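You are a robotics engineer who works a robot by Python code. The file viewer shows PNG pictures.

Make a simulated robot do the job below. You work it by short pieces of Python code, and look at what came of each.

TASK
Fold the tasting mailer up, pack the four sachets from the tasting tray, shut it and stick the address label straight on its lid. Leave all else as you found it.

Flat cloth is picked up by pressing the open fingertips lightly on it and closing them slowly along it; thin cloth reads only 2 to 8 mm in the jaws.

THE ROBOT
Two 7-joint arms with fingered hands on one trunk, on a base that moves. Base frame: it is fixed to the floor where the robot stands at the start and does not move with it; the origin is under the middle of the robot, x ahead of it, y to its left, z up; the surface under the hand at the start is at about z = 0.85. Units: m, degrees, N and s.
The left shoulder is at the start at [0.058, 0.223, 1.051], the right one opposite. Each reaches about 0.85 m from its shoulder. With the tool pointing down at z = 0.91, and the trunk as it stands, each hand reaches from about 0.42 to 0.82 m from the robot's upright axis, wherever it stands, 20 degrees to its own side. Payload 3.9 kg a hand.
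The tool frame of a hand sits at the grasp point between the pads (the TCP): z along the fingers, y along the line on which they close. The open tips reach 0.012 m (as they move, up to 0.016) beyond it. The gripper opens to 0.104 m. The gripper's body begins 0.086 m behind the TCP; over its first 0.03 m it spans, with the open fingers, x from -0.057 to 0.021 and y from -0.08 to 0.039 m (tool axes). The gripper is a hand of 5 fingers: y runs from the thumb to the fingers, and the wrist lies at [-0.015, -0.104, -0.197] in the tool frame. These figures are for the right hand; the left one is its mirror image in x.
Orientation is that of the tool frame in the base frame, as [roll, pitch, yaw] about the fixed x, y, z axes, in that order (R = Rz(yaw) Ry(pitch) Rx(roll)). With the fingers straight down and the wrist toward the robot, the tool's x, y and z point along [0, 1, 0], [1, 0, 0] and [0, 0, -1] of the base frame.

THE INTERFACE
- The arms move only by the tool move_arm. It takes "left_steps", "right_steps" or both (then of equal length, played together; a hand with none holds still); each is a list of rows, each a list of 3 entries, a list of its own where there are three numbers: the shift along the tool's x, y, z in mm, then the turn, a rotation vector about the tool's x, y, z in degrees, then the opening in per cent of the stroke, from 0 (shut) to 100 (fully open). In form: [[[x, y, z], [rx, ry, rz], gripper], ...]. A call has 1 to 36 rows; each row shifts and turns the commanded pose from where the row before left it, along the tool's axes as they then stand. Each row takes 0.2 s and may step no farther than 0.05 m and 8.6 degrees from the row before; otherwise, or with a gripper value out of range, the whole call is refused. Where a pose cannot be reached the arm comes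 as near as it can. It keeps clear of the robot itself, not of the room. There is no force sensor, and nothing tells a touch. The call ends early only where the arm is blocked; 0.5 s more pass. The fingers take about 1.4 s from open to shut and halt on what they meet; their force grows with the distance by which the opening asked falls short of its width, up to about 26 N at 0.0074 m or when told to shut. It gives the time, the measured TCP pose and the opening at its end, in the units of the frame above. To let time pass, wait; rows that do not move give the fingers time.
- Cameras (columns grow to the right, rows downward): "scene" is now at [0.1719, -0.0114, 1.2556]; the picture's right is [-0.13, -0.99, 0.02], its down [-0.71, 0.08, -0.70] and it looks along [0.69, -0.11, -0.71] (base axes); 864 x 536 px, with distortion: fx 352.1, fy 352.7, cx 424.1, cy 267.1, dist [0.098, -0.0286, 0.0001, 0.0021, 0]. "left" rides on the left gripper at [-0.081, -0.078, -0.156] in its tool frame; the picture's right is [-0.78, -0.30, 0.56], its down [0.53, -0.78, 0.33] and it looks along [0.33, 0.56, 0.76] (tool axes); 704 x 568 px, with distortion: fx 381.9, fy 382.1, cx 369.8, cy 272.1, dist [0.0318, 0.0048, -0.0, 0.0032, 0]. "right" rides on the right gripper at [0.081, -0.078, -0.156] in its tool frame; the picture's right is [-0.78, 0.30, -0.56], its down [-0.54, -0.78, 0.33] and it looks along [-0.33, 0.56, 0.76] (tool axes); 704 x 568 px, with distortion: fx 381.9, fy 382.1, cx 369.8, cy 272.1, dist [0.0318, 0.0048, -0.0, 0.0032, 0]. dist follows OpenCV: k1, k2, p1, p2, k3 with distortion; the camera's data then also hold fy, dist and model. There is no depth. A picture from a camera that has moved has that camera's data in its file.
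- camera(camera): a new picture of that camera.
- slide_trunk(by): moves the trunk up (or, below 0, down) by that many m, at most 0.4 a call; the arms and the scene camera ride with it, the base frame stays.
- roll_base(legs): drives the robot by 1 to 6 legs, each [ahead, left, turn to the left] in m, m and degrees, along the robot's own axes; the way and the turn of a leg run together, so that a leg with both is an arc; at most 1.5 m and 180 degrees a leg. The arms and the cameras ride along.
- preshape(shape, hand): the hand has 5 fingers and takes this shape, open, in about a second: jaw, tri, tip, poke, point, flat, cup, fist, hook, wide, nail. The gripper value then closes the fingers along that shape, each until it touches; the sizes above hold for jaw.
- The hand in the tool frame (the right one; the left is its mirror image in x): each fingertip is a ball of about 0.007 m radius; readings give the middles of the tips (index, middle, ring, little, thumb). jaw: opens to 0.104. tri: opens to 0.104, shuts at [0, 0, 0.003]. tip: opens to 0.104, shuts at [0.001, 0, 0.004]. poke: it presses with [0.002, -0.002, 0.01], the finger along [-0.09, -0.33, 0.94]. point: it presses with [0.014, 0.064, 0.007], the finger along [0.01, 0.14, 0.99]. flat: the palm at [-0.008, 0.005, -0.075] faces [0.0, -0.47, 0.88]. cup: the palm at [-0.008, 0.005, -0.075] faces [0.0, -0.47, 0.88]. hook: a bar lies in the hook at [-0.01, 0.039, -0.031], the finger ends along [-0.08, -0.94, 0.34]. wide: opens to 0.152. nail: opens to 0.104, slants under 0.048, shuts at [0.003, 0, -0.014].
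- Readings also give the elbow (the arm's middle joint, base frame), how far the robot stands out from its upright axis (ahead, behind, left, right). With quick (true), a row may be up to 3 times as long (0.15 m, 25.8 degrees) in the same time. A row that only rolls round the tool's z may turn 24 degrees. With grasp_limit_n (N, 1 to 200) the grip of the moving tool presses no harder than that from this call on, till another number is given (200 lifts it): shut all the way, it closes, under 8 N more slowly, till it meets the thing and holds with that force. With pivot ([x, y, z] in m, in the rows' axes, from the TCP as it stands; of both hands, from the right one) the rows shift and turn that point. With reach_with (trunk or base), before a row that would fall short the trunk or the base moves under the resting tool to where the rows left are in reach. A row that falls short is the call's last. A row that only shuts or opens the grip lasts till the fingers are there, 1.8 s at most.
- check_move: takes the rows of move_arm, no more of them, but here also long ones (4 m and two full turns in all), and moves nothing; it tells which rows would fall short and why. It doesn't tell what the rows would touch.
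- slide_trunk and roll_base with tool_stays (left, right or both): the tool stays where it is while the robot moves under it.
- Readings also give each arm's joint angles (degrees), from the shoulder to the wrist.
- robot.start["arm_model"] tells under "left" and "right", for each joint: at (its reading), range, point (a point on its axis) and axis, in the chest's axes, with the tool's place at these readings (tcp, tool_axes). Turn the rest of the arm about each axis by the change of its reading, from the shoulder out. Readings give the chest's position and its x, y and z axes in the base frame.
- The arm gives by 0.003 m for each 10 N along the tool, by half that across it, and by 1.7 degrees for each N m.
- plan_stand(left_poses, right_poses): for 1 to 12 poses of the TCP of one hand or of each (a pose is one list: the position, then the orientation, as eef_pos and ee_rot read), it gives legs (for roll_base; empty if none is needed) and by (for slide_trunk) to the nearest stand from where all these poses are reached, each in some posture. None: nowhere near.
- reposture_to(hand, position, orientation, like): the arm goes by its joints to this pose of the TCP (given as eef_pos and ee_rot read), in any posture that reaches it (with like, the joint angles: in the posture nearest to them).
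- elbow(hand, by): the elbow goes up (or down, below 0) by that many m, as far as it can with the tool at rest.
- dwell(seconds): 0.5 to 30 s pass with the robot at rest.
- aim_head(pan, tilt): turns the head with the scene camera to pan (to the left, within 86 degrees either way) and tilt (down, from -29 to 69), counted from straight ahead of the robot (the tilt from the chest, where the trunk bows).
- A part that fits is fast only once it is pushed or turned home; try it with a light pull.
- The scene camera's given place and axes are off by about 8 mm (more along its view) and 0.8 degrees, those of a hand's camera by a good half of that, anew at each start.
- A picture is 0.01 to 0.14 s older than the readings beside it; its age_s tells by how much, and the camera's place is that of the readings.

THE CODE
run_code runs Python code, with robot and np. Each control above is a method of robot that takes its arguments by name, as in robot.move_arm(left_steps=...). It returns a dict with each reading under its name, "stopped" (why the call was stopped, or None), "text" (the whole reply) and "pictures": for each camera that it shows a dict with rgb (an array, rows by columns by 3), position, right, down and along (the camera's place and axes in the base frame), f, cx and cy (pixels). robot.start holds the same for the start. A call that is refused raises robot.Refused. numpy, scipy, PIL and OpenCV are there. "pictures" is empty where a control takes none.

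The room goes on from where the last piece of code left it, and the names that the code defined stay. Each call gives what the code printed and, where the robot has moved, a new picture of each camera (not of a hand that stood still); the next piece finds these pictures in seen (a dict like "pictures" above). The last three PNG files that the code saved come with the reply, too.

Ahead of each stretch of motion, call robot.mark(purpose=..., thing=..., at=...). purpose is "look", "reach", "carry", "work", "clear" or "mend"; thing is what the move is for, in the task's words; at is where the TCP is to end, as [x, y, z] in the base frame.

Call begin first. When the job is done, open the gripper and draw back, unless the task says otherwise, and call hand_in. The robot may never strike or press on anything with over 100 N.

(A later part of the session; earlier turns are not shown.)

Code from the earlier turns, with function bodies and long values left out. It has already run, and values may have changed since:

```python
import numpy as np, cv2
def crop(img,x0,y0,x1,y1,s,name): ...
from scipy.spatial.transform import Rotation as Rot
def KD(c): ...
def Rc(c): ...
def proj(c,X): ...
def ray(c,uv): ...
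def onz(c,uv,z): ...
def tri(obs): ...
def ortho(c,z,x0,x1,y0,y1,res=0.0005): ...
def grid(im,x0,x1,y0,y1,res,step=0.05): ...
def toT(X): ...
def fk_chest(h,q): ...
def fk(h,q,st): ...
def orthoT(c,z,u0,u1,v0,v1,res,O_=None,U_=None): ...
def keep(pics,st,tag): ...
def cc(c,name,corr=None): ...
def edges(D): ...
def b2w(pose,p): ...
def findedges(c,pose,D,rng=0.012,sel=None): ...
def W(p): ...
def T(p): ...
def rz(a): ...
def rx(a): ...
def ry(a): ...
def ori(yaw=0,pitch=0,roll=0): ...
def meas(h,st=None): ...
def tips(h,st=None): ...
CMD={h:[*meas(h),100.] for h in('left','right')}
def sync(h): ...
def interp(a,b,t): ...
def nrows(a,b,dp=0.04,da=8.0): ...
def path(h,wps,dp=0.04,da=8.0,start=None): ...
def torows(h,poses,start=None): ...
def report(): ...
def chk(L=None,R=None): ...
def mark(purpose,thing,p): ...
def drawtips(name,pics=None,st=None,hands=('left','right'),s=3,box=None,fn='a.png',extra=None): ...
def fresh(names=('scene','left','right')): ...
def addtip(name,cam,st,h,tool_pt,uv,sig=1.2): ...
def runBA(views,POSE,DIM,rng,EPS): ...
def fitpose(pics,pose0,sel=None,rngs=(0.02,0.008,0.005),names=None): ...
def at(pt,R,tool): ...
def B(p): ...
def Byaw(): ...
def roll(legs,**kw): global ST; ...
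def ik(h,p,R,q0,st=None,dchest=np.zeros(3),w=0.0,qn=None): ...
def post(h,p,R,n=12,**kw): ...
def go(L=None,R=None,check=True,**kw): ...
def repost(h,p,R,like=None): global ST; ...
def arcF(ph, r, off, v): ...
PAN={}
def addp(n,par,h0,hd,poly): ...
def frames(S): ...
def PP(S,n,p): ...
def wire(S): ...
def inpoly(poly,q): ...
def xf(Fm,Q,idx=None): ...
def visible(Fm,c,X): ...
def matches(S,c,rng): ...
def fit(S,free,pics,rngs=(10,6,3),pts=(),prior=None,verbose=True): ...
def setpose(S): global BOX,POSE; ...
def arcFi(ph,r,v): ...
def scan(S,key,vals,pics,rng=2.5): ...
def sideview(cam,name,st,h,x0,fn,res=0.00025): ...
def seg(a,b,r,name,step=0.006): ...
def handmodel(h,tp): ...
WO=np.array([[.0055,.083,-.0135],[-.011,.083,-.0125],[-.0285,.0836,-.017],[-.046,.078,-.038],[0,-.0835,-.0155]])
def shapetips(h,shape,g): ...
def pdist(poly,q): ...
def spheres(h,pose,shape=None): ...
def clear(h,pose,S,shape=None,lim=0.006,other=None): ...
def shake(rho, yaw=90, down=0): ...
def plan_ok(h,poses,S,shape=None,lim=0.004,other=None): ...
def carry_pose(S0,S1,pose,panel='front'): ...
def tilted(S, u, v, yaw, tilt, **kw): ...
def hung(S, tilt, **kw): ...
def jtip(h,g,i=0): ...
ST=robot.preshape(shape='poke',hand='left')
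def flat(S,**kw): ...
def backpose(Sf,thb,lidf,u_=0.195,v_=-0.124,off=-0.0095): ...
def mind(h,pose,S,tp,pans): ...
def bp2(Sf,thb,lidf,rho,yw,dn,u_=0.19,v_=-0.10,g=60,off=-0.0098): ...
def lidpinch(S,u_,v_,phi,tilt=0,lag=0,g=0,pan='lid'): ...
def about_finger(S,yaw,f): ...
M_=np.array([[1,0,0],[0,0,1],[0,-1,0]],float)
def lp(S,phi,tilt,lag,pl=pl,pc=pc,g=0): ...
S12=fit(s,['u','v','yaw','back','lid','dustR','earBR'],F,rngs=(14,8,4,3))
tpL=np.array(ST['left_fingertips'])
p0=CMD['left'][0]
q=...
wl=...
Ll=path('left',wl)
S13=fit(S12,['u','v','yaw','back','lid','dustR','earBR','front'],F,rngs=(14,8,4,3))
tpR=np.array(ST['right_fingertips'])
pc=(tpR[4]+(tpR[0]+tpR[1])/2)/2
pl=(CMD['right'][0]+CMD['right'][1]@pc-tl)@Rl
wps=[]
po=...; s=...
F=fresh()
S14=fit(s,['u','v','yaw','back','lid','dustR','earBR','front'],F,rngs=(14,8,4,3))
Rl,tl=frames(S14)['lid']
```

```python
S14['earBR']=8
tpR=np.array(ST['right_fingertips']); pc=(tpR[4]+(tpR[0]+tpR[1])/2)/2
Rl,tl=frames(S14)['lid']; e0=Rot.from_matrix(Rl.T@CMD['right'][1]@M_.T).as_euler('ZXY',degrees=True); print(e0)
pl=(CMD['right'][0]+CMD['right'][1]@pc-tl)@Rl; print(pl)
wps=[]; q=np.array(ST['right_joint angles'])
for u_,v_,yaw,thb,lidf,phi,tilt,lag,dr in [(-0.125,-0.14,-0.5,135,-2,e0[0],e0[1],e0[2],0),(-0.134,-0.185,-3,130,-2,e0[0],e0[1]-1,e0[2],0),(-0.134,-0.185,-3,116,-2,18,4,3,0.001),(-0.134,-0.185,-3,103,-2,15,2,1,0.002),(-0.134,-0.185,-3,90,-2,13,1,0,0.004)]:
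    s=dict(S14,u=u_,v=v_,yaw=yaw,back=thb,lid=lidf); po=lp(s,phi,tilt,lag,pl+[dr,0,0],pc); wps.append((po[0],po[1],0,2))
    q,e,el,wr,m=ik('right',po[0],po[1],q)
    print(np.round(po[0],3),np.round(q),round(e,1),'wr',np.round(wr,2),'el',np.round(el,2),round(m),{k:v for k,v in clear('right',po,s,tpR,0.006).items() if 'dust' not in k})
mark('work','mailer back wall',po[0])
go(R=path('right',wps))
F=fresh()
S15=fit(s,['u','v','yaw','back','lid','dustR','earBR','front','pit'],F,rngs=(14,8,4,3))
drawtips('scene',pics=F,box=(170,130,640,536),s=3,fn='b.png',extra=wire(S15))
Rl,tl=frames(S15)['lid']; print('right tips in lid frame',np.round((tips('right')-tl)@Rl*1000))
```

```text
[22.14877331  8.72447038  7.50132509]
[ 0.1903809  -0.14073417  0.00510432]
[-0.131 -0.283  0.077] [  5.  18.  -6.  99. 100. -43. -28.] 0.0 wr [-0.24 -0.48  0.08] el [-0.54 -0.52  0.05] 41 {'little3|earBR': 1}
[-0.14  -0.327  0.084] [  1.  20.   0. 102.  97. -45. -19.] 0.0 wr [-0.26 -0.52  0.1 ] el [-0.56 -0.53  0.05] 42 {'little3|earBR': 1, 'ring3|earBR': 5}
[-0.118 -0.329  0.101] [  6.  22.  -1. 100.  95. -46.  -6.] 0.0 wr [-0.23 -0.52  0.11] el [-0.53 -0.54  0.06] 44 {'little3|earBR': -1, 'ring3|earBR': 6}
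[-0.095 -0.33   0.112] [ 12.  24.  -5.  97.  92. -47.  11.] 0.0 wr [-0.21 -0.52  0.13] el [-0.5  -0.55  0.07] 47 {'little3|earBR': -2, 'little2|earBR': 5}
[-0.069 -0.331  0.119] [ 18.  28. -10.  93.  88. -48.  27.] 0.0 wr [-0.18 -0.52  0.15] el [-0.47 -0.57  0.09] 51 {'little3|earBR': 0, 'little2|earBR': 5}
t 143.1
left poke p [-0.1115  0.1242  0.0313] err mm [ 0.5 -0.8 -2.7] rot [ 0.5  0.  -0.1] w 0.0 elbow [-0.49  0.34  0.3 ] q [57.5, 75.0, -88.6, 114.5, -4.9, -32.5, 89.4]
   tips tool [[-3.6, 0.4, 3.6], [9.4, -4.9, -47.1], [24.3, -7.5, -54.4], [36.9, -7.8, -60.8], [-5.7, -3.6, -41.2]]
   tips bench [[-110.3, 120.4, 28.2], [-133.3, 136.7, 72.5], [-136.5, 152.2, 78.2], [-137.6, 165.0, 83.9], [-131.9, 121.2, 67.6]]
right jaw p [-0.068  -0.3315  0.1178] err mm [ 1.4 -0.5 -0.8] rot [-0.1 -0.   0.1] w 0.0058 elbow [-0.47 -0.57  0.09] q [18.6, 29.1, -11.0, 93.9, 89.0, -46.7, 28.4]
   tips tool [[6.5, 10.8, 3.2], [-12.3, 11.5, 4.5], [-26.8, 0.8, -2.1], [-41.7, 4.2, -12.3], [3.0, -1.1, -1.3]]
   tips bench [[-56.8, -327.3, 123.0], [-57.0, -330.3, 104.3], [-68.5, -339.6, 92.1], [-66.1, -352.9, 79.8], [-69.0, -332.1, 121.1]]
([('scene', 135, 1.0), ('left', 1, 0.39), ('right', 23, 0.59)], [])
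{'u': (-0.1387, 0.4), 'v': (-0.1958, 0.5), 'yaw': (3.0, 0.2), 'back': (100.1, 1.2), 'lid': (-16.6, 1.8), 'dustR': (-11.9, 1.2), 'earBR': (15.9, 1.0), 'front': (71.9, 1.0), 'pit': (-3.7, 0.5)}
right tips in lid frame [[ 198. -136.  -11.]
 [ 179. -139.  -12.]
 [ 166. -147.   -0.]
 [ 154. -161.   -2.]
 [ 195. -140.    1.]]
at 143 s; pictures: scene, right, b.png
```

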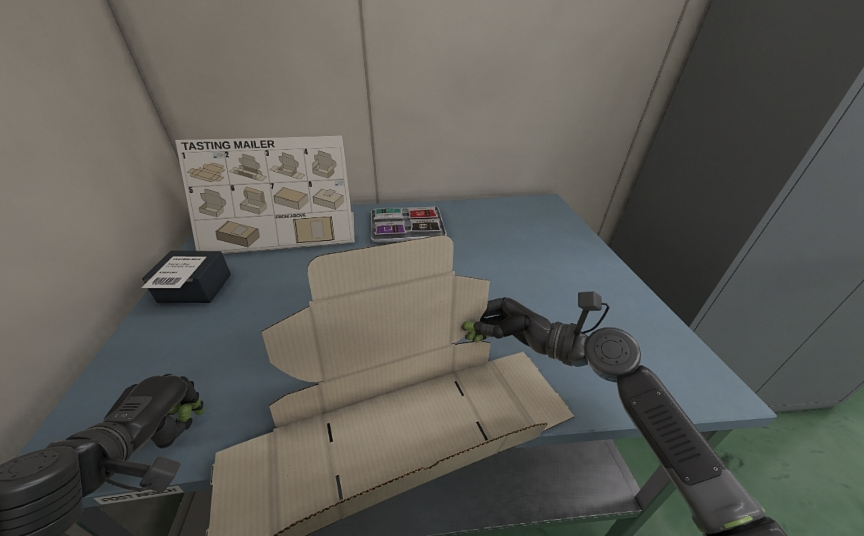

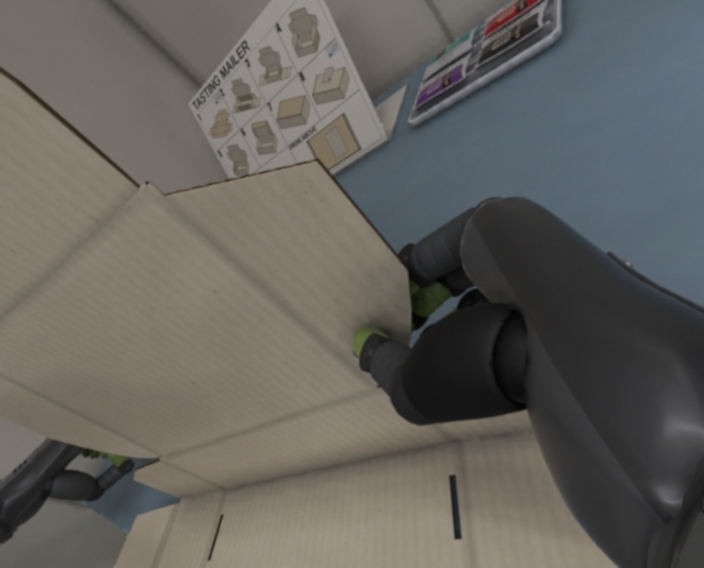

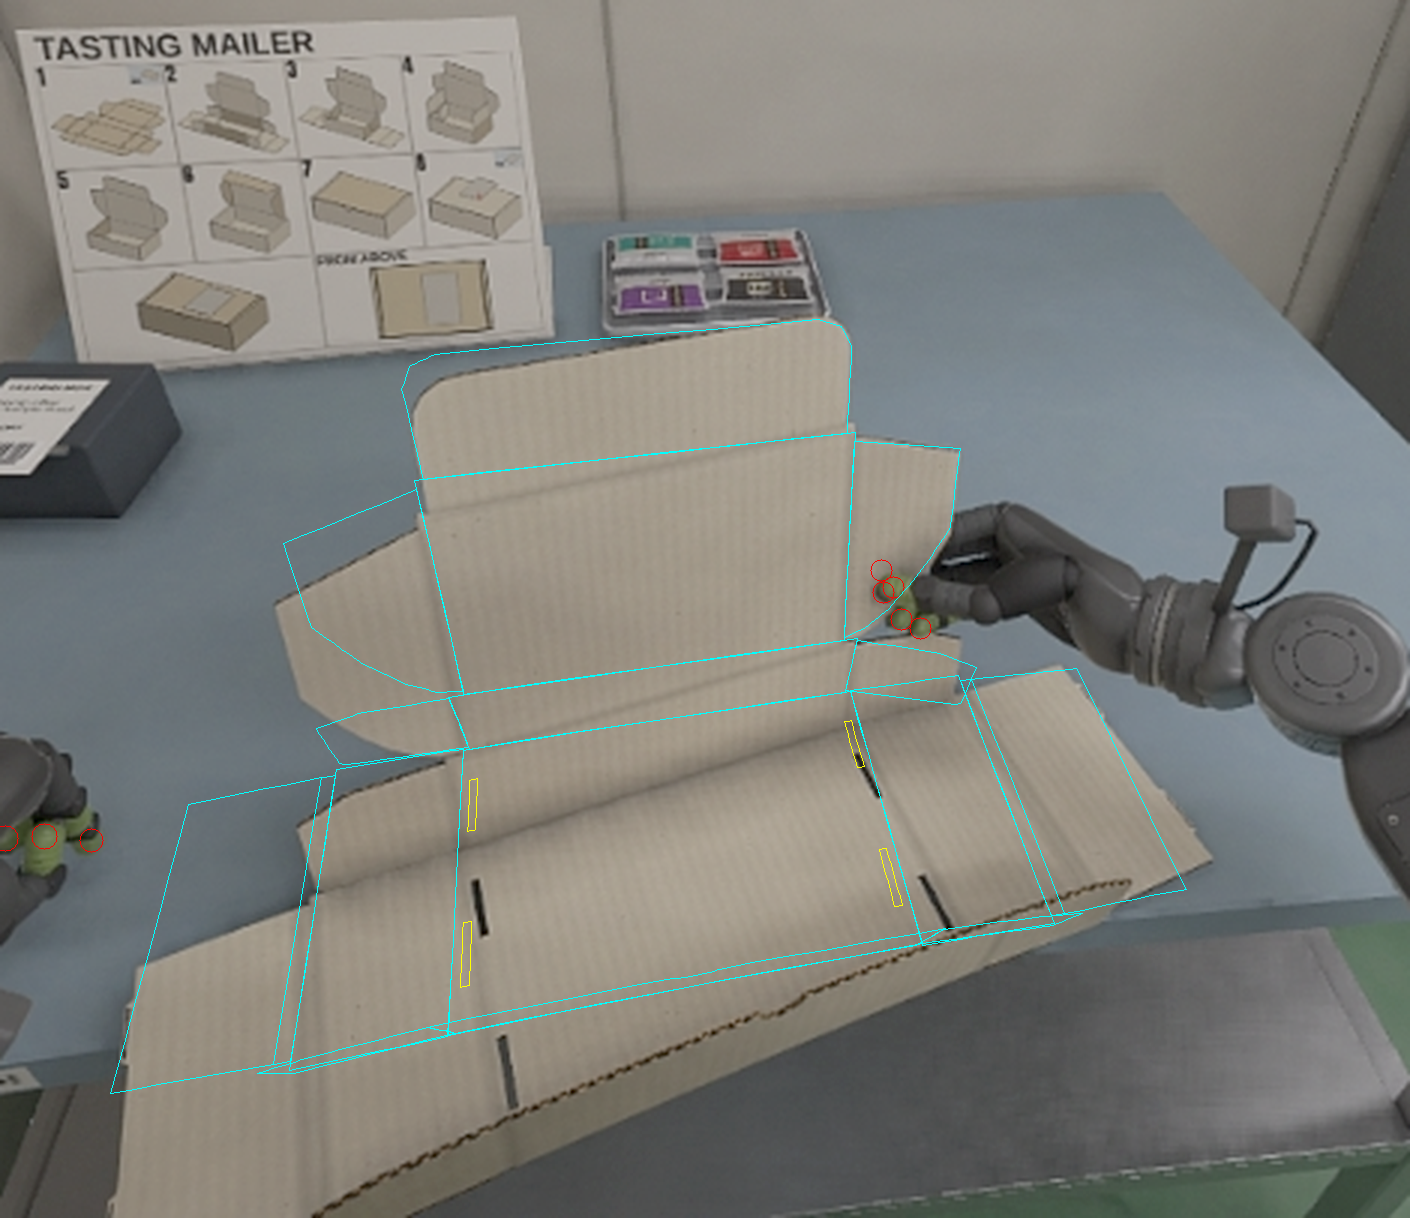

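```python
def bpx(bx,by,box=(170,130),s=3): return np.array([box[0]+bx/s-0.5,box[1]+by/s-0.5])
print({k:np.round(PAN[k]['poly'][:,:2],4).tolist() for k in ('inR','dustL','earBR','earFR','tuck','outR','front')})
pts=[('scene','inR',(-0.077,-0.279),bpx(1212,858)),('scene','inR',(0.077,-0.279),bpx(1060,667)),('scene','inL',(0.077,0.279),bpx(137,968)),('scene','lid',(0.309,-0.112),bpx(853,425)),('scene','lid',(0.309,0.112),bpx(418,516))]
s=fit(dict(S15,u=-0.175,v=-0.2,yaw=12,back=80,lid=0,pit=0,front=82,dustR=-10,earBR=3),['u','v','yaw','back'],F,rngs=(0,),pts=pts)
S15=fit(s,['u','v','yaw','back','lid','dustR','earBR','front'],F,rngs=(8,4,3))
drawtips('scene',pics=F,box=(170,130,640,536),s=3,fn='b.png',extra=wire(S15))
Rl,tl=frames(S15)['lid']; print('right tips in lid frame',np.round((tips('right')-tl)@Rl*1000))
```

```text
{'inR': [[-0.0765, -0.2066], [-0.0737, -0.279], [0.0737, -0.279], [0.0765, -0.2066]], 'dustL': [[0.157, 0.112], [0.16, 0.126], [0.17, 0.141], [0.19, 0.159], [0.222, 0.1786], [0.28, 0.1786], [0.303, 0.112]], 'earBR': [[0.0825, -0.1205], [0.0825, -0.192], [0.086, -0.1955], [0.137, -0.1955], [0.149, -0.171], [0.1525, -0.1205]], 'earFR': [[-0.0825, -0.1205], [-0.0825, -0.192], [-0.086, -0.1955], [-0.137, -0.1955], [-0.149, -0.171], [-0.1525, -0.1205]], 'tuck': [[0.309, -0.1078], [0.362, -0.1078], [0.374, -0.102], [0.379, -0.09], [0.379, 0.09], [0.374, 0.102], [0.362, 0.1078], [0.309, 0.1078]], 'outR': [[-0.0805, -0.1243], [-0.0805, -0.1987], [0.0805, -0.1987], [0.0805, -0.1243]], 'front': [[-0.0797, -0.1205], [-0.0797, 0.1205], [-0.1546, 0.1205], [-0.1546, 0.011], [-0.147, 0.008], [-0.144, 0.0], [-0.147, -0.008], [-0.1546, -0.011], [-0.1546, -0.1205]]}
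([], [[2.8, 1.5], [0.5, -2.8], [6.3, -1.4], [-5.1, 0.1], [-4.2, 3.8]])
{'u': (-0.1784, 1.4), 'v': (-0.2129, 1.3), 'yaw': (13.7, 0.3), 'back': (84.1, 0.8)}
([('scene', 257, 0.79), ('right', 101, 0.35)], [])
{'u': (-0.1798, 0.2), 'v': (-0.2118, 0.5), 'yaw': (13.3, 0.1), 'back': (84.7, 0.5), 'lid': (-1.9, 0.8), 'dustR': (-0.7, 1.2), 'earBR': (4.9, 1.1), 'front': (81.6, 0.2)}
right tips in lid frame [[ 201. -141.   -1.]
 [ 182. -144.   -2.]
 [ 168. -150.   10.]
 [ 156. -164.    9.]
 [ 197. -143.   12.]]
at 143 s; pictures: b.png
```

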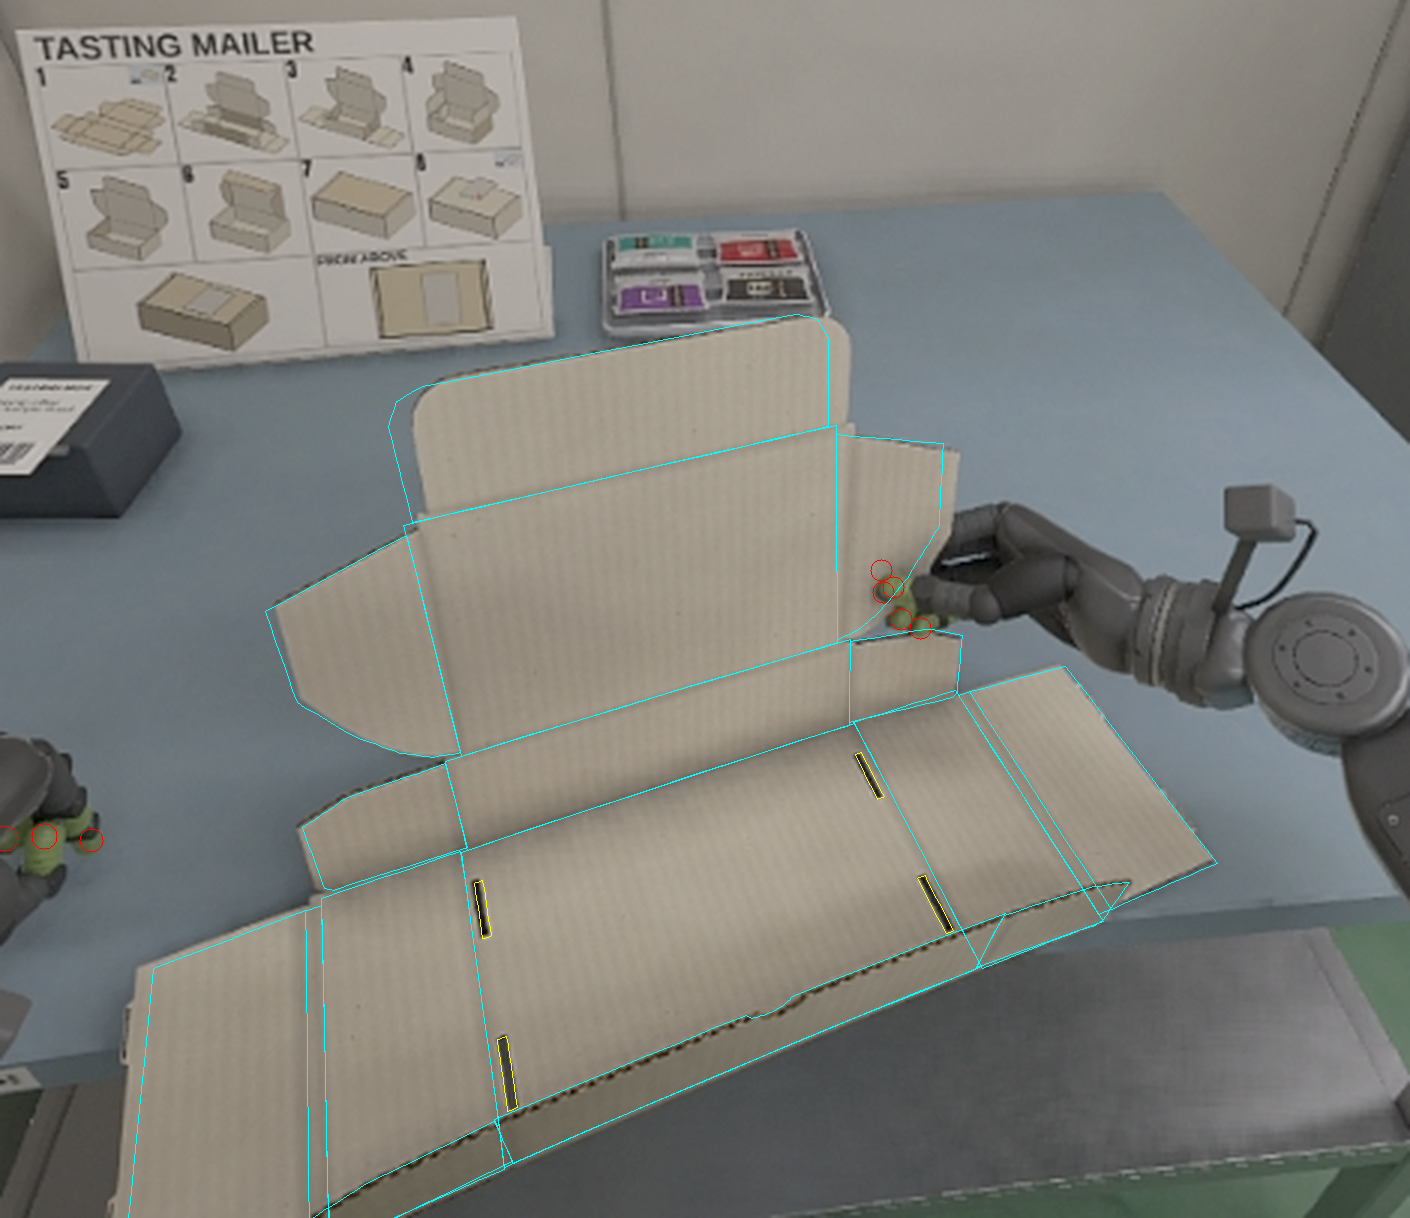

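```python
print(np.round(WO,4)); 
def Bp(S,p): 
    return np.array([S['u'],S['v'],0])+rz(S['yaw'])@np.array(p,float)
def Bo(S,yaw,pit=0,rol=0): return ori(S['yaw']+yaw,pit,rol)
PKL=np.array(ST['left_fingertips']); PKL[0]=[-0.0032,-0.0005,0.003]; PKR=PKL*[-1,1,1]
def pokeat(h,S,pan,q,yaw,pit,rol=0):
    R_=Bo(S,yaw,pit,rol); tp=(PKL if h=='left' else PKR)[0]
    return [at(PP(S,pan,q),R_,tp),R_,0]
OFF=-0.0098
def ear_plan(h,S,ear,al,hz,r=0.06):
    sg=1 if h=='left' else -1; fb=1 if ear[3]=='B' else -1
    s=dict(S); s[ear]=al
    if fb>0: yaw=np.interp(al,[0,60,90,125],[-88,-82,-72,-60]); pit=np.interp(al,[0,60,125],[48,42,32])
    else: yaw=np.interp(al,[0,125],[-35,-65]); pit=np.interp(al,[0,125],[18,18])
    return pokeat(h,s,ear,[fb*(0.0797+hz),sg*(0.1205+r),OFF],sg*yaw,pit),s
def holdpose(h,S,ub,vb,z=-0.0125):
    sg=1 if h=='right' else -1
    return [Bp(S,[ub,vb,z]),Bo(S,sg*86,0.5),100]
S=dict(S15,dustR=0,earBR=2,lid=-1)
HR=holdpose('right',S,0.003,-0.075); oR=spheres('right',HR,'wide')
print('hold',np.round(HR[0],3),clear('right',[HR[0]+[0,0,0.02],HR[1],100],S,'wide',0.012))
poses=[]
for al in (-10,0,30,60,90,110,125):
    po,s=ear_plan('left',S,'earBL',al,0.035); s['earBL']=max(al,0); poses.append(('earBL',al,po,s))
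S2=dict(S,earBL=82)
for al in (-10,0,30,60,90,110,125):
    po,s=ear_plan('left',S2,'earFL',al,0.048); s['earFL']=max(al,0); poses.append(('earFL',al,po,s))
for dc in ([-0.09,-0.04,0],):
    q=np.array(ST['left_joint angles'])
    for nm,al,po,s in poses:
        q,e,el,wr,m=ik('left',po[0],po[1],q,dchest=np.array(dc)); print(nm,al,np.round(po[0],3),np.round(q),round(e,1),'el',np.round(el,2),round(m),{k:v for k,v in clear('left',po,s,PKL,0.005,oR).items() if k!='index3|'+nm})
    q,e,el,wr,m=ik('right',HR[0],HR[1],np.array([50,40,-40,60,90,-50,30]),dchest=np.array(dc)); print(np.round(q),e,el,m)
```

```text
[[ 0.0055  0.083  -0.0135]
 [-0.011   0.083  -0.0125]
 [-0.0285  0.0836 -0.017 ]
 [-0.046   0.078  -0.038 ]
 [ 0.     -0.0835 -0.0155]]
hold [-0.16  -0.284 -0.013] {'middle3|base': 11, 'index3|base': 12, 'thumb3|outR': 12}
earBL -10 [-0.118 -0.012  0.038] [ 56.  36. -66.  36. -19.  77.  70.] 0.0 el [-0.44  0.17  0.21] 34 {}
earBL 0 [-0.129 -0.012  0.039] [ 54.  39. -65.  42. -18.  74.  70.] 0.0 el [-0.45  0.18  0.21] 40 {'index2|earBL': -5, 'index1|earBL': 2}
earBL 30 [-0.158 -0.022  0.042] [ 48.  48. -61.  63. -22.  60.  74.] 0.0 el [-0.5   0.22  0.21] 55 {'index2|earBL': -3, 'index1|earBL': 4}
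earBL 60 [-0.179 -0.046  0.045] [ 44.  53. -61.  77. -25.  47.  79.] 0.0 el [-0.52  0.24  0.21] 67 {'index2|earBL': -2, 'index1|earBL': 5}
earBL 90 [-0.185 -0.077  0.046] [ 46.  57. -67.  93. -30.  23.  89.] 0.0 el [-0.53  0.25  0.22] 51 {'index2|earBL': -3, 'index1|earBL': 5, 'middle1|earBL': 5}
earBL 110 [-0.18  -0.097  0.046] [ 59.  57. -85.  99. -21.   7.  87.] 0.0 el [-0.51  0.25  0.26] 45 {'index2|earBL': -3, 'middle1|earBL': 2, 'middle2|earBL': 3, 'index1|earBL': 4}
earBL 125 [-0.172 -0.111  0.046] [ 63.  55. -89. 102.  17.  -4.  53.] 0.0 el [-0.49  0.25  0.26] 42 {'index2|earBL': -3, 'middle1|earBL': 0, 'middle2|earBL': 1, 'ring1|earBL': 3, 'index1|earBL': 4, 'ring2|earBL': 4}
earFL -10 [-0.324 -0.06   0.05 ] [ 34.  68. -67. 140.   4. -53.  67.] 0.0 el [-0.59  0.29  0.25] 4 {'index2|earFL': 0}
earFL 0 [-0.314 -0.055  0.052] [ 26.  67. -57. 138.   8. -52.  61.] 0.0 el [-0.6   0.28  0.23] 6 {'index2|earFL': -8}
earFL 30 [-0.283 -0.051  0.056] [ 26.  66. -50. 131.  24. -42.  44.] 0.0 el [-0.6   0.28  0.23] 13 {'index2|earFL': -9}
earFL 60 [-0.254 -0.063  0.06 ] [ 30.  61. -48. 124.  41. -40.  25.] 0.0 el [-0.58  0.27  0.22] 20 {'index2|earFL': -9}
earFL 90 [-0.235 -0.089  0.062] [ 36.  56. -51. 118.  53. -39.  11.] 0.0 el [-0.55  0.25  0.21] 26 {'index2|earFL': -7}
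earFL 110 [-0.23  -0.109  0.062] [ 39.  53. -52. 115.  58. -40.   3.] 0.0 el [-0.53  0.24  0.2 ] 29 {'index2|earFL': -5}
earFL 125 [-0.231 -0.125  0.061] [ 39.  50. -52. 114.  61. -42.  -2.] 0.0 el [-0.52  0.23  0.19] 30 {'index2|earFL': -4}
[ 62.  18. -66.  57.  95. -72. -72.] 9.667185499492642e-05 [-0.38617775 -0.54190652  0.21328931] 41.35500859585251
at 143 s; pictures: none, as the robot has not moved
```

```python
Rc0=CMD['right'][1]; pr0=CMD['right'][0]
wr_=[(pr0+Rc0@np.array([0,0,-0.008]),Rc0,40,2),(pr0+Rc0@np.array([0.005,0,-0.065]),Rc0,50,2),(np.array([-0.055,-0.43,0.10]),Bo(S,80,10),100)]
Rr=path('right',wr_); print(len(Rr))
q=np.array(ST['right_joint angles'])
for i,po in enumerate(Rr):
    q,e,el,wr,m=ik('right',po[0],po[1],q); print(i,np.round(po[0],3),np.round(q),round(e,1),'el',np.round(el,2),round(m),clear('right',po,S15,'jaw',0.008))
Ll=path('left',[(CMD['left'][0]+[0.03,-0.01,0.04],ori(-35,30),None,len(Rr))])
chk(L=Ll,R=Rr)
```

```text
19
0 [-0.07  -0.335  0.119] [ 18.  28.  -9.  93.  88. -49.  28.] 0.0 el [-0.47 -0.57  0.09] 51 {'index3|dustR': -5, 'middle3|dustR': -5, 'index2|dustR': 1, 'little3|earBR': 3, 'ring3|dustR': 3, 'middle2|dustR': 3, 'index1|dustR': 5}
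1 [-0.07  -0.339  0.12 ] [ 18.  28.  -8.  93.  89. -49.  27.] 0.0 el [-0.47 -0.57  0.09] 51 {'index3|dustR': 3, 'middle3|dustR': 4}
2 [-0.07  -0.366  0.129] [ 18.  29.  -4.  93.  91. -53.  26.] 0.0 el [-0.47 -0.57  0.09] 51 {'index3|dustR': 0}
3 [-0.071 -0.393  0.138] [ 18.  30.  -1.  91.  93. -57.  25.] 0.0 el [-0.47 -0.58  0.09] 53 {}
4 [-0.07  -0.396  0.135] [ 21.  31.  -1.  87.  96. -61.  15.] 0.0 el [-0.46 -0.58  0.1 ] 54 {}
5 [-0.069 -0.398  0.133] [ 25.  31.  -3.  82.  99. -65.   6.] 0.0 el [-0.45 -0.59  0.11] 50 {}
6 [-0.068 -0.401  0.13 ] [ 28.  32.  -5.  78. 102. -69.  -2.] 0.0 el [-0.43 -0.59  0.12] 46 {}
7 [-0.067 -0.403  0.128] [ 32.  33.  -8.  74. 104. -72. -10.] 0.0 el [-0.42 -0.59  0.13] 43 {}
8 [-0.066 -0.405  0.125] [ 36.  34. -12.  70. 106. -75. -18.] 0.0 el [-0.41 -0.6   0.14] 40 {}
9 [-0.065 -0.408  0.123] [ 40.  35. -17.  66. 108. -77. -25.] 0.0 el [-0.39 -0.6   0.16] 38 {}
10 [-0.063 -0.41   0.12 ] [ 44.  36. -21.  63. 110. -80. -33.] 0.0 el [-0.38 -0.6   0.17] 35 {}
11 [-0.062 -0.413  0.118] [ 48.  37. -26.  60. 111. -82. -40.] 0.0 el [-0.37 -0.6   0.19] 33 {}
12 [-0.061 -0.415  0.115] [ 52.  37. -31.  58. 112. -84. -47.] 0.0 el [-0.36 -0.61  0.2 ] 31 {'index3|dustR': 8}
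13 [-0.06  -0.418  0.113] [ 55.  37. -36.  56. 113. -85. -53.] 0.0 el [-0.35 -0.61  0.21] 30 {'index3|dustR': 6, 'index2|dustR': 7}
14 [-0.059 -0.42   0.11 ] [ 58.  38. -41.  55. 114. -86. -59.] 0.0 el [-0.34 -0.61  0.23] 29 {'index3|dustR': 4, 'index2|dustR': 4}
15 [-0.058 -0.423  0.108] [ 61.  38. -46.  54. 114. -87. -65.] 0.0 el [-0.34 -0.61  0.24] 28 {'index2|dustR': 4, 'index3|dustR': 5}
16 [-0.057 -0.425  0.105] [ 64.  38. -50.  55. 114. -87. -71.] 0.0 el [-0.34 -0.61  0.25] 28 {'index2|dustR': 8}
17 [-0.056 -0.428  0.103] [ 66.  39. -55.  56. 114. -87. -76.] 0.0 el [-0.33 -0.61  0.26] 28 {'middle2|dustR': 6}
18 [-0.055 -0.43   0.1  ] [ 68.  40. -58.  57. 113. -86. -81.] 0.0 el [-0.33 -0.61  0.26] 29 {'middle2|dustR': 7, 'middle1|dustR': 8}
every row is in reach
left fingertips at the last pose, as now bent (base frame): [[0.508, 0.133, 0.921], [0.502, 0.164, 0.962], [0.511, 0.178, 0.967], [0.519, 0.188, 0.972], [0.491, 0.152, 0.957]]
right fingertips at the last pose, as now bent (base frame): [[0.342, -0.37, 0.948], [0.359, -0.376, 0.948], [0.37, -0.391, 0.952], [0.385, -0.393, 0.964], [0.341, -0.384, 0.951]]
at 143 s; pictures: scene
```

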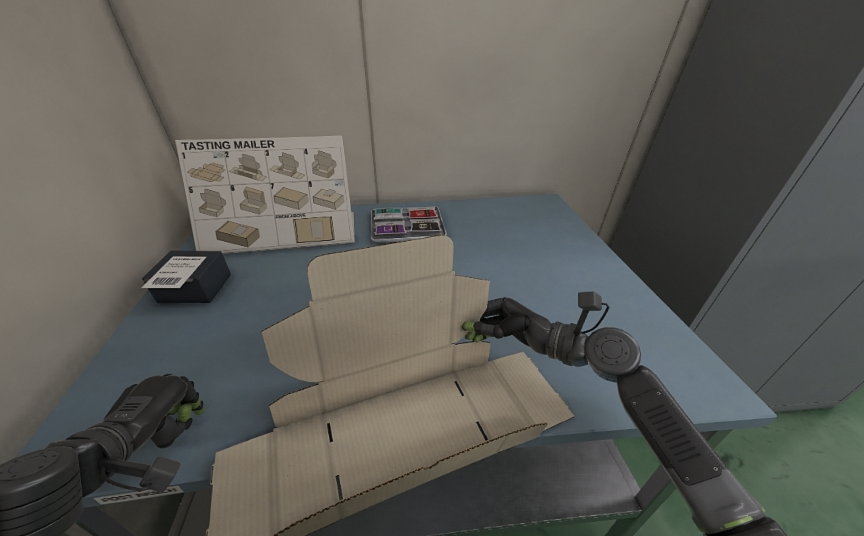

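```python
wr_=[(pr0,Rc0,45,1),(pr0+np.array([0.008,-0.075,0.015]),Rc0,55,2),(np.array([-0.05,-0.465,0.10]),Bo(S,78,8),100)]
Rr=path('right',wr_); print(len(Rr))
plan_ok('right',Rr[1:],S15,'jaw',0.008)
Ll=[list(CMD['left'])]+path('left',[(CMD['left'][0]+[0.03,-0.01,0.04],ori(-35,30),None,len(Rr)-1)])
mark('clear','mailer lid',Rr[-1][0])
go(L=Ll,R=Rr,grasp_limit_n=200)
F=fresh()
S16=fit(dict(S15,dustR=0),['u','v','yaw','back','lid','dustR','earBR','front'],F,rngs=(8,4,3))
drawtips('scene',pics=F,box=(170,130,640,536),s=3,fn='b.png',extra=wire(S16))
```

```text
18
t 148.5
left poke p [-0.0815  0.115   0.072 ] err mm [ 0.5  0.  -2. ] rot [ 0.1 -0.1  0.3] w 0.0 elbow [-0.48  0.34  0.32] q [70.0, 75.1, -95.0, 99.3, -4.9, 8.1, 81.0]
   tips tool [[-3.6, 0.4, 3.6], [9.4, -4.9, -47.1], [24.3, -7.5, -54.4], [36.9, -7.8, -60.8], [-5.7, -3.6, -41.2]]
   tips bench [[-81.8, 110.9, 69.1], [-98.7, 138.7, 110.4], [-94.9, 154.2, 115.5], [-90.5, 166.5, 120.9], [-104.1, 124.0, 105.9]]
right jaw p [-0.0494 -0.463   0.0995] err mm [ 0.6  2.  -0.5] rot [-0.1  0.3 -0.1] w 0.1 elbow [-0.33 -0.58  0.22] q [58.6, 32.0, -26.8, 54.5, 87.0, -100.8, -80.6]
   tips tool [[6.2, 58.7, 2.3], [-10.5, 57.6, 4.0], [-26.7, 59.2, 0.0], [-41.6, 53.8, -18.1], [-0.5, -59.5, 2.8]]
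   tips bench [[-57.1, -404.8, 105.5], [-40.3, -405.2, 103.6], [-24.2, -403.8, 107.7], [-9.0, -411.3, 124.8], [-47.5, -521.5, 88.3]]
([('scene', 293, 0.44), ('left', 18, 0.44), ('right', 152, 0.63)], [])
{'u': (-0.1751, 0.2), 'v': (-0.2131, 0.2), 'yaw': (14.3, 0.1), 'back': (87.0, 0.4), 'lid': (-0.7, 0.5), 'dustR': (0.4, 0.6), 'earBR': (3.8, 0.6), 'front': (81.8, 0.2)}
at 148 s; pictures: scene, right, left, b.png
```

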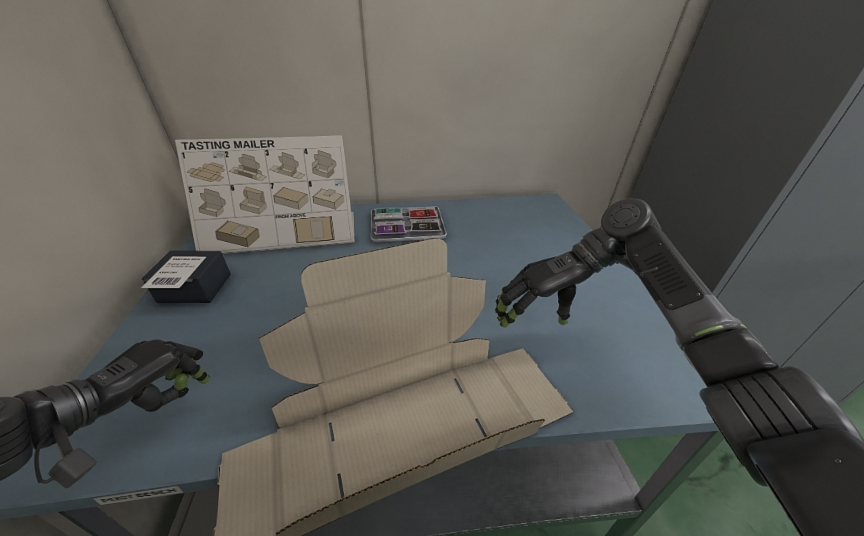

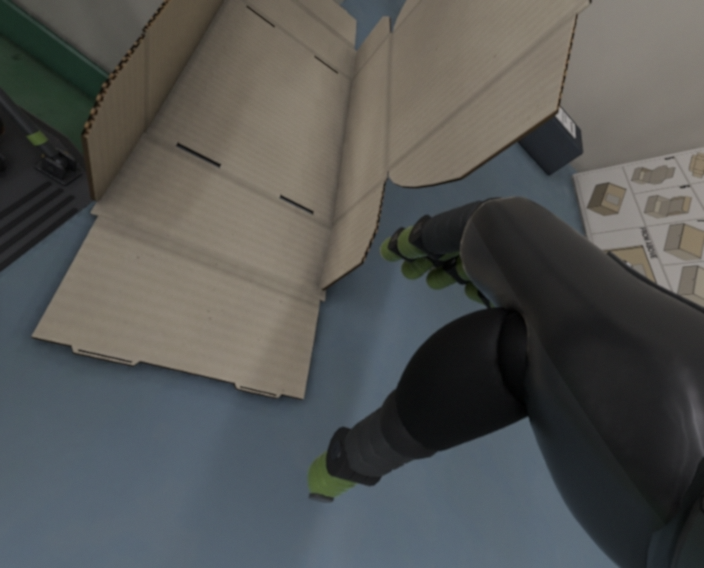

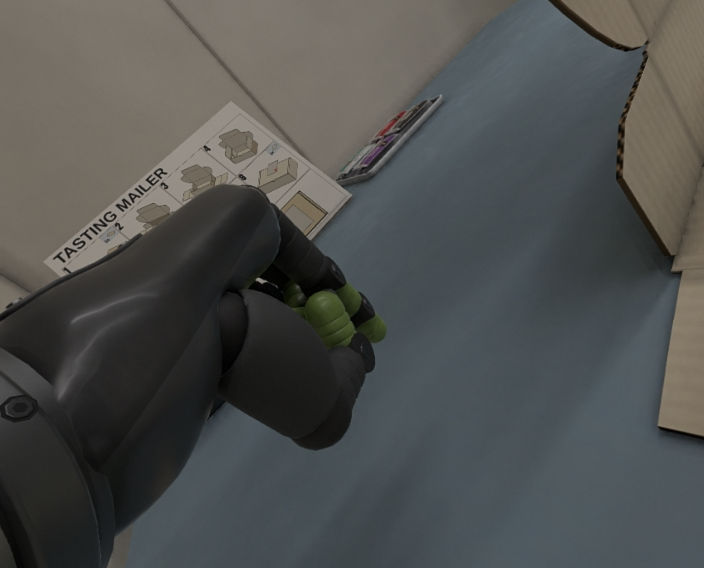

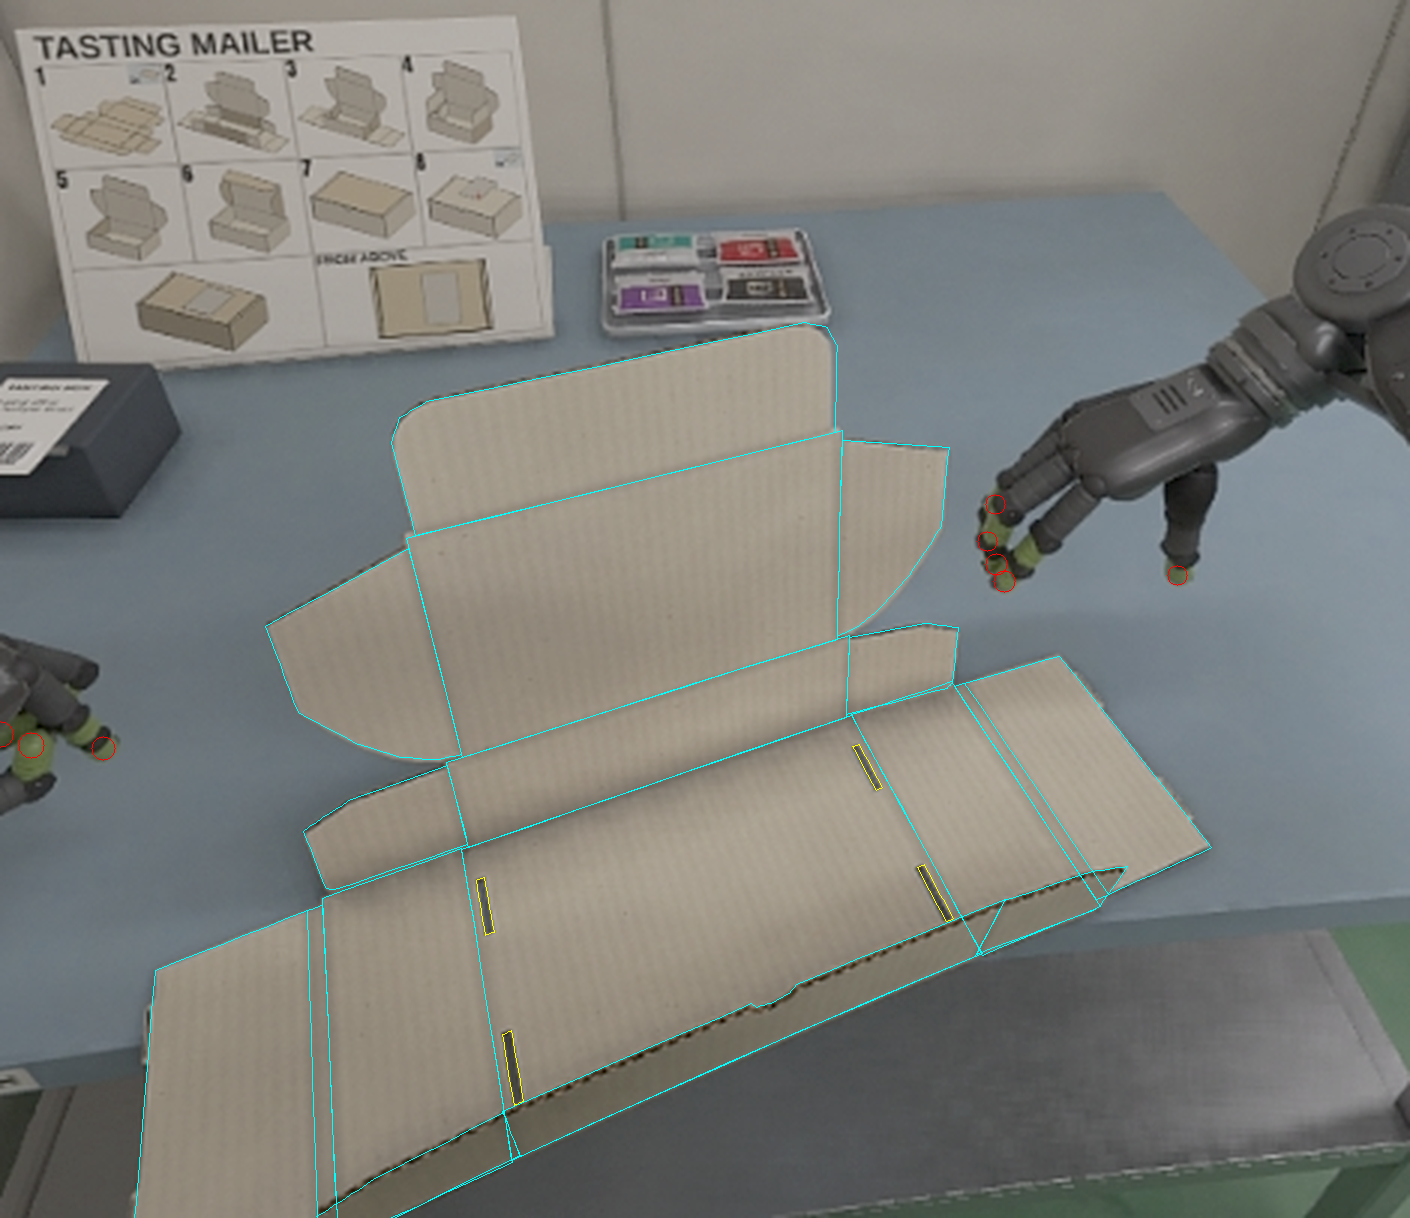

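```python
S=dict(S16); HR=holdpose('right',S,0.003,-0.075)
mark('reach','mailer base',HR[0])
roll([[-0.10,-0.04,0]])
ST=robot.preshape(shape='wide',hand='right'); CMD['right'][2]=100
report()
F=fresh()
S17=fit(S16,['u','v','yaw','back','lid','front'],F,rngs=(8,4,3))
print(T(np.array([*ST['robot x, y, heading'][:2],0])),ST['robot x, y, heading'])
drawtips('scene',pics=F,box=(170,130,640,536),s=3,fn='b.png',extra=wire(S17))
```

```text
robot [-0.692 -0.232  0.   ] -6380.131525952138 [0.607, 0.353, 0.599, 0.463]
left poke p [-0.1833  0.0754  0.0728] err mm [-0.5 -0.1  0.5] rot [-0.1  0.  -0. ] w 0.0 elbow [-0.58  0.3   0.32] q [70.1, 75.1, -95.1, 99.3, -4.9, 8.1, 81.1]
   tips tool [[-3.6, 0.4, 3.6], [9.4, -4.9, -47.1], [24.3, -7.5, -54.4], [36.9, -7.8, -60.8], [-5.7, -3.6, -41.2]]
   tips bench [[-183.7, 71.2, 69.9], [-200.6, 99.1, 111.2], [-196.8, 114.6, 116.2], [-192.4, 126.9, 121.6], [-206.0, 84.4, 106.7]]
right wide p [-0.1485 -0.5038  0.099 ] err mm [ 0.4 -0.3  0.4] rot [-0.1 -0.   0. ] w 0.1488 elbow [-0.43 -0.62  0.23] q [58.5, 32.1, -26.7, 54.6, 87.0, -100.6, -80.6]
   tips tool [[6.3, 80.9, -13.6], [-11.0, 82.4, -12.1], [-27.8, 79.1, -12.7], [-44.3, 74.1, -34.1], [0.7, -82.9, -13.8]]
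   tips bench [[-157.0, -425.9, 123.9], [-139.8, -423.7, 122.6], [-122.9, -426.6, 122.7], [-106.2, -434.1, 143.2], [-146.8, -587.8, 101.0]]
([('scene', 308, 0.46), ('left', 106, 0.36), ('right', 250, 0.48)], [])
{'u': (-0.1762, 0.2), 'v': (-0.2125, 0.3), 'yaw': (14.3, 0.1), 'back': (88.2, 0.4), 'lid': (-2.2, 0.6), 'front': (82.6, 0.2)}
[-0.691533   -0.23200958 -0.85      ] [-0.1826, 0.0264, -20.3]
at 151 s; pictures: scene, right, left, b.png
```

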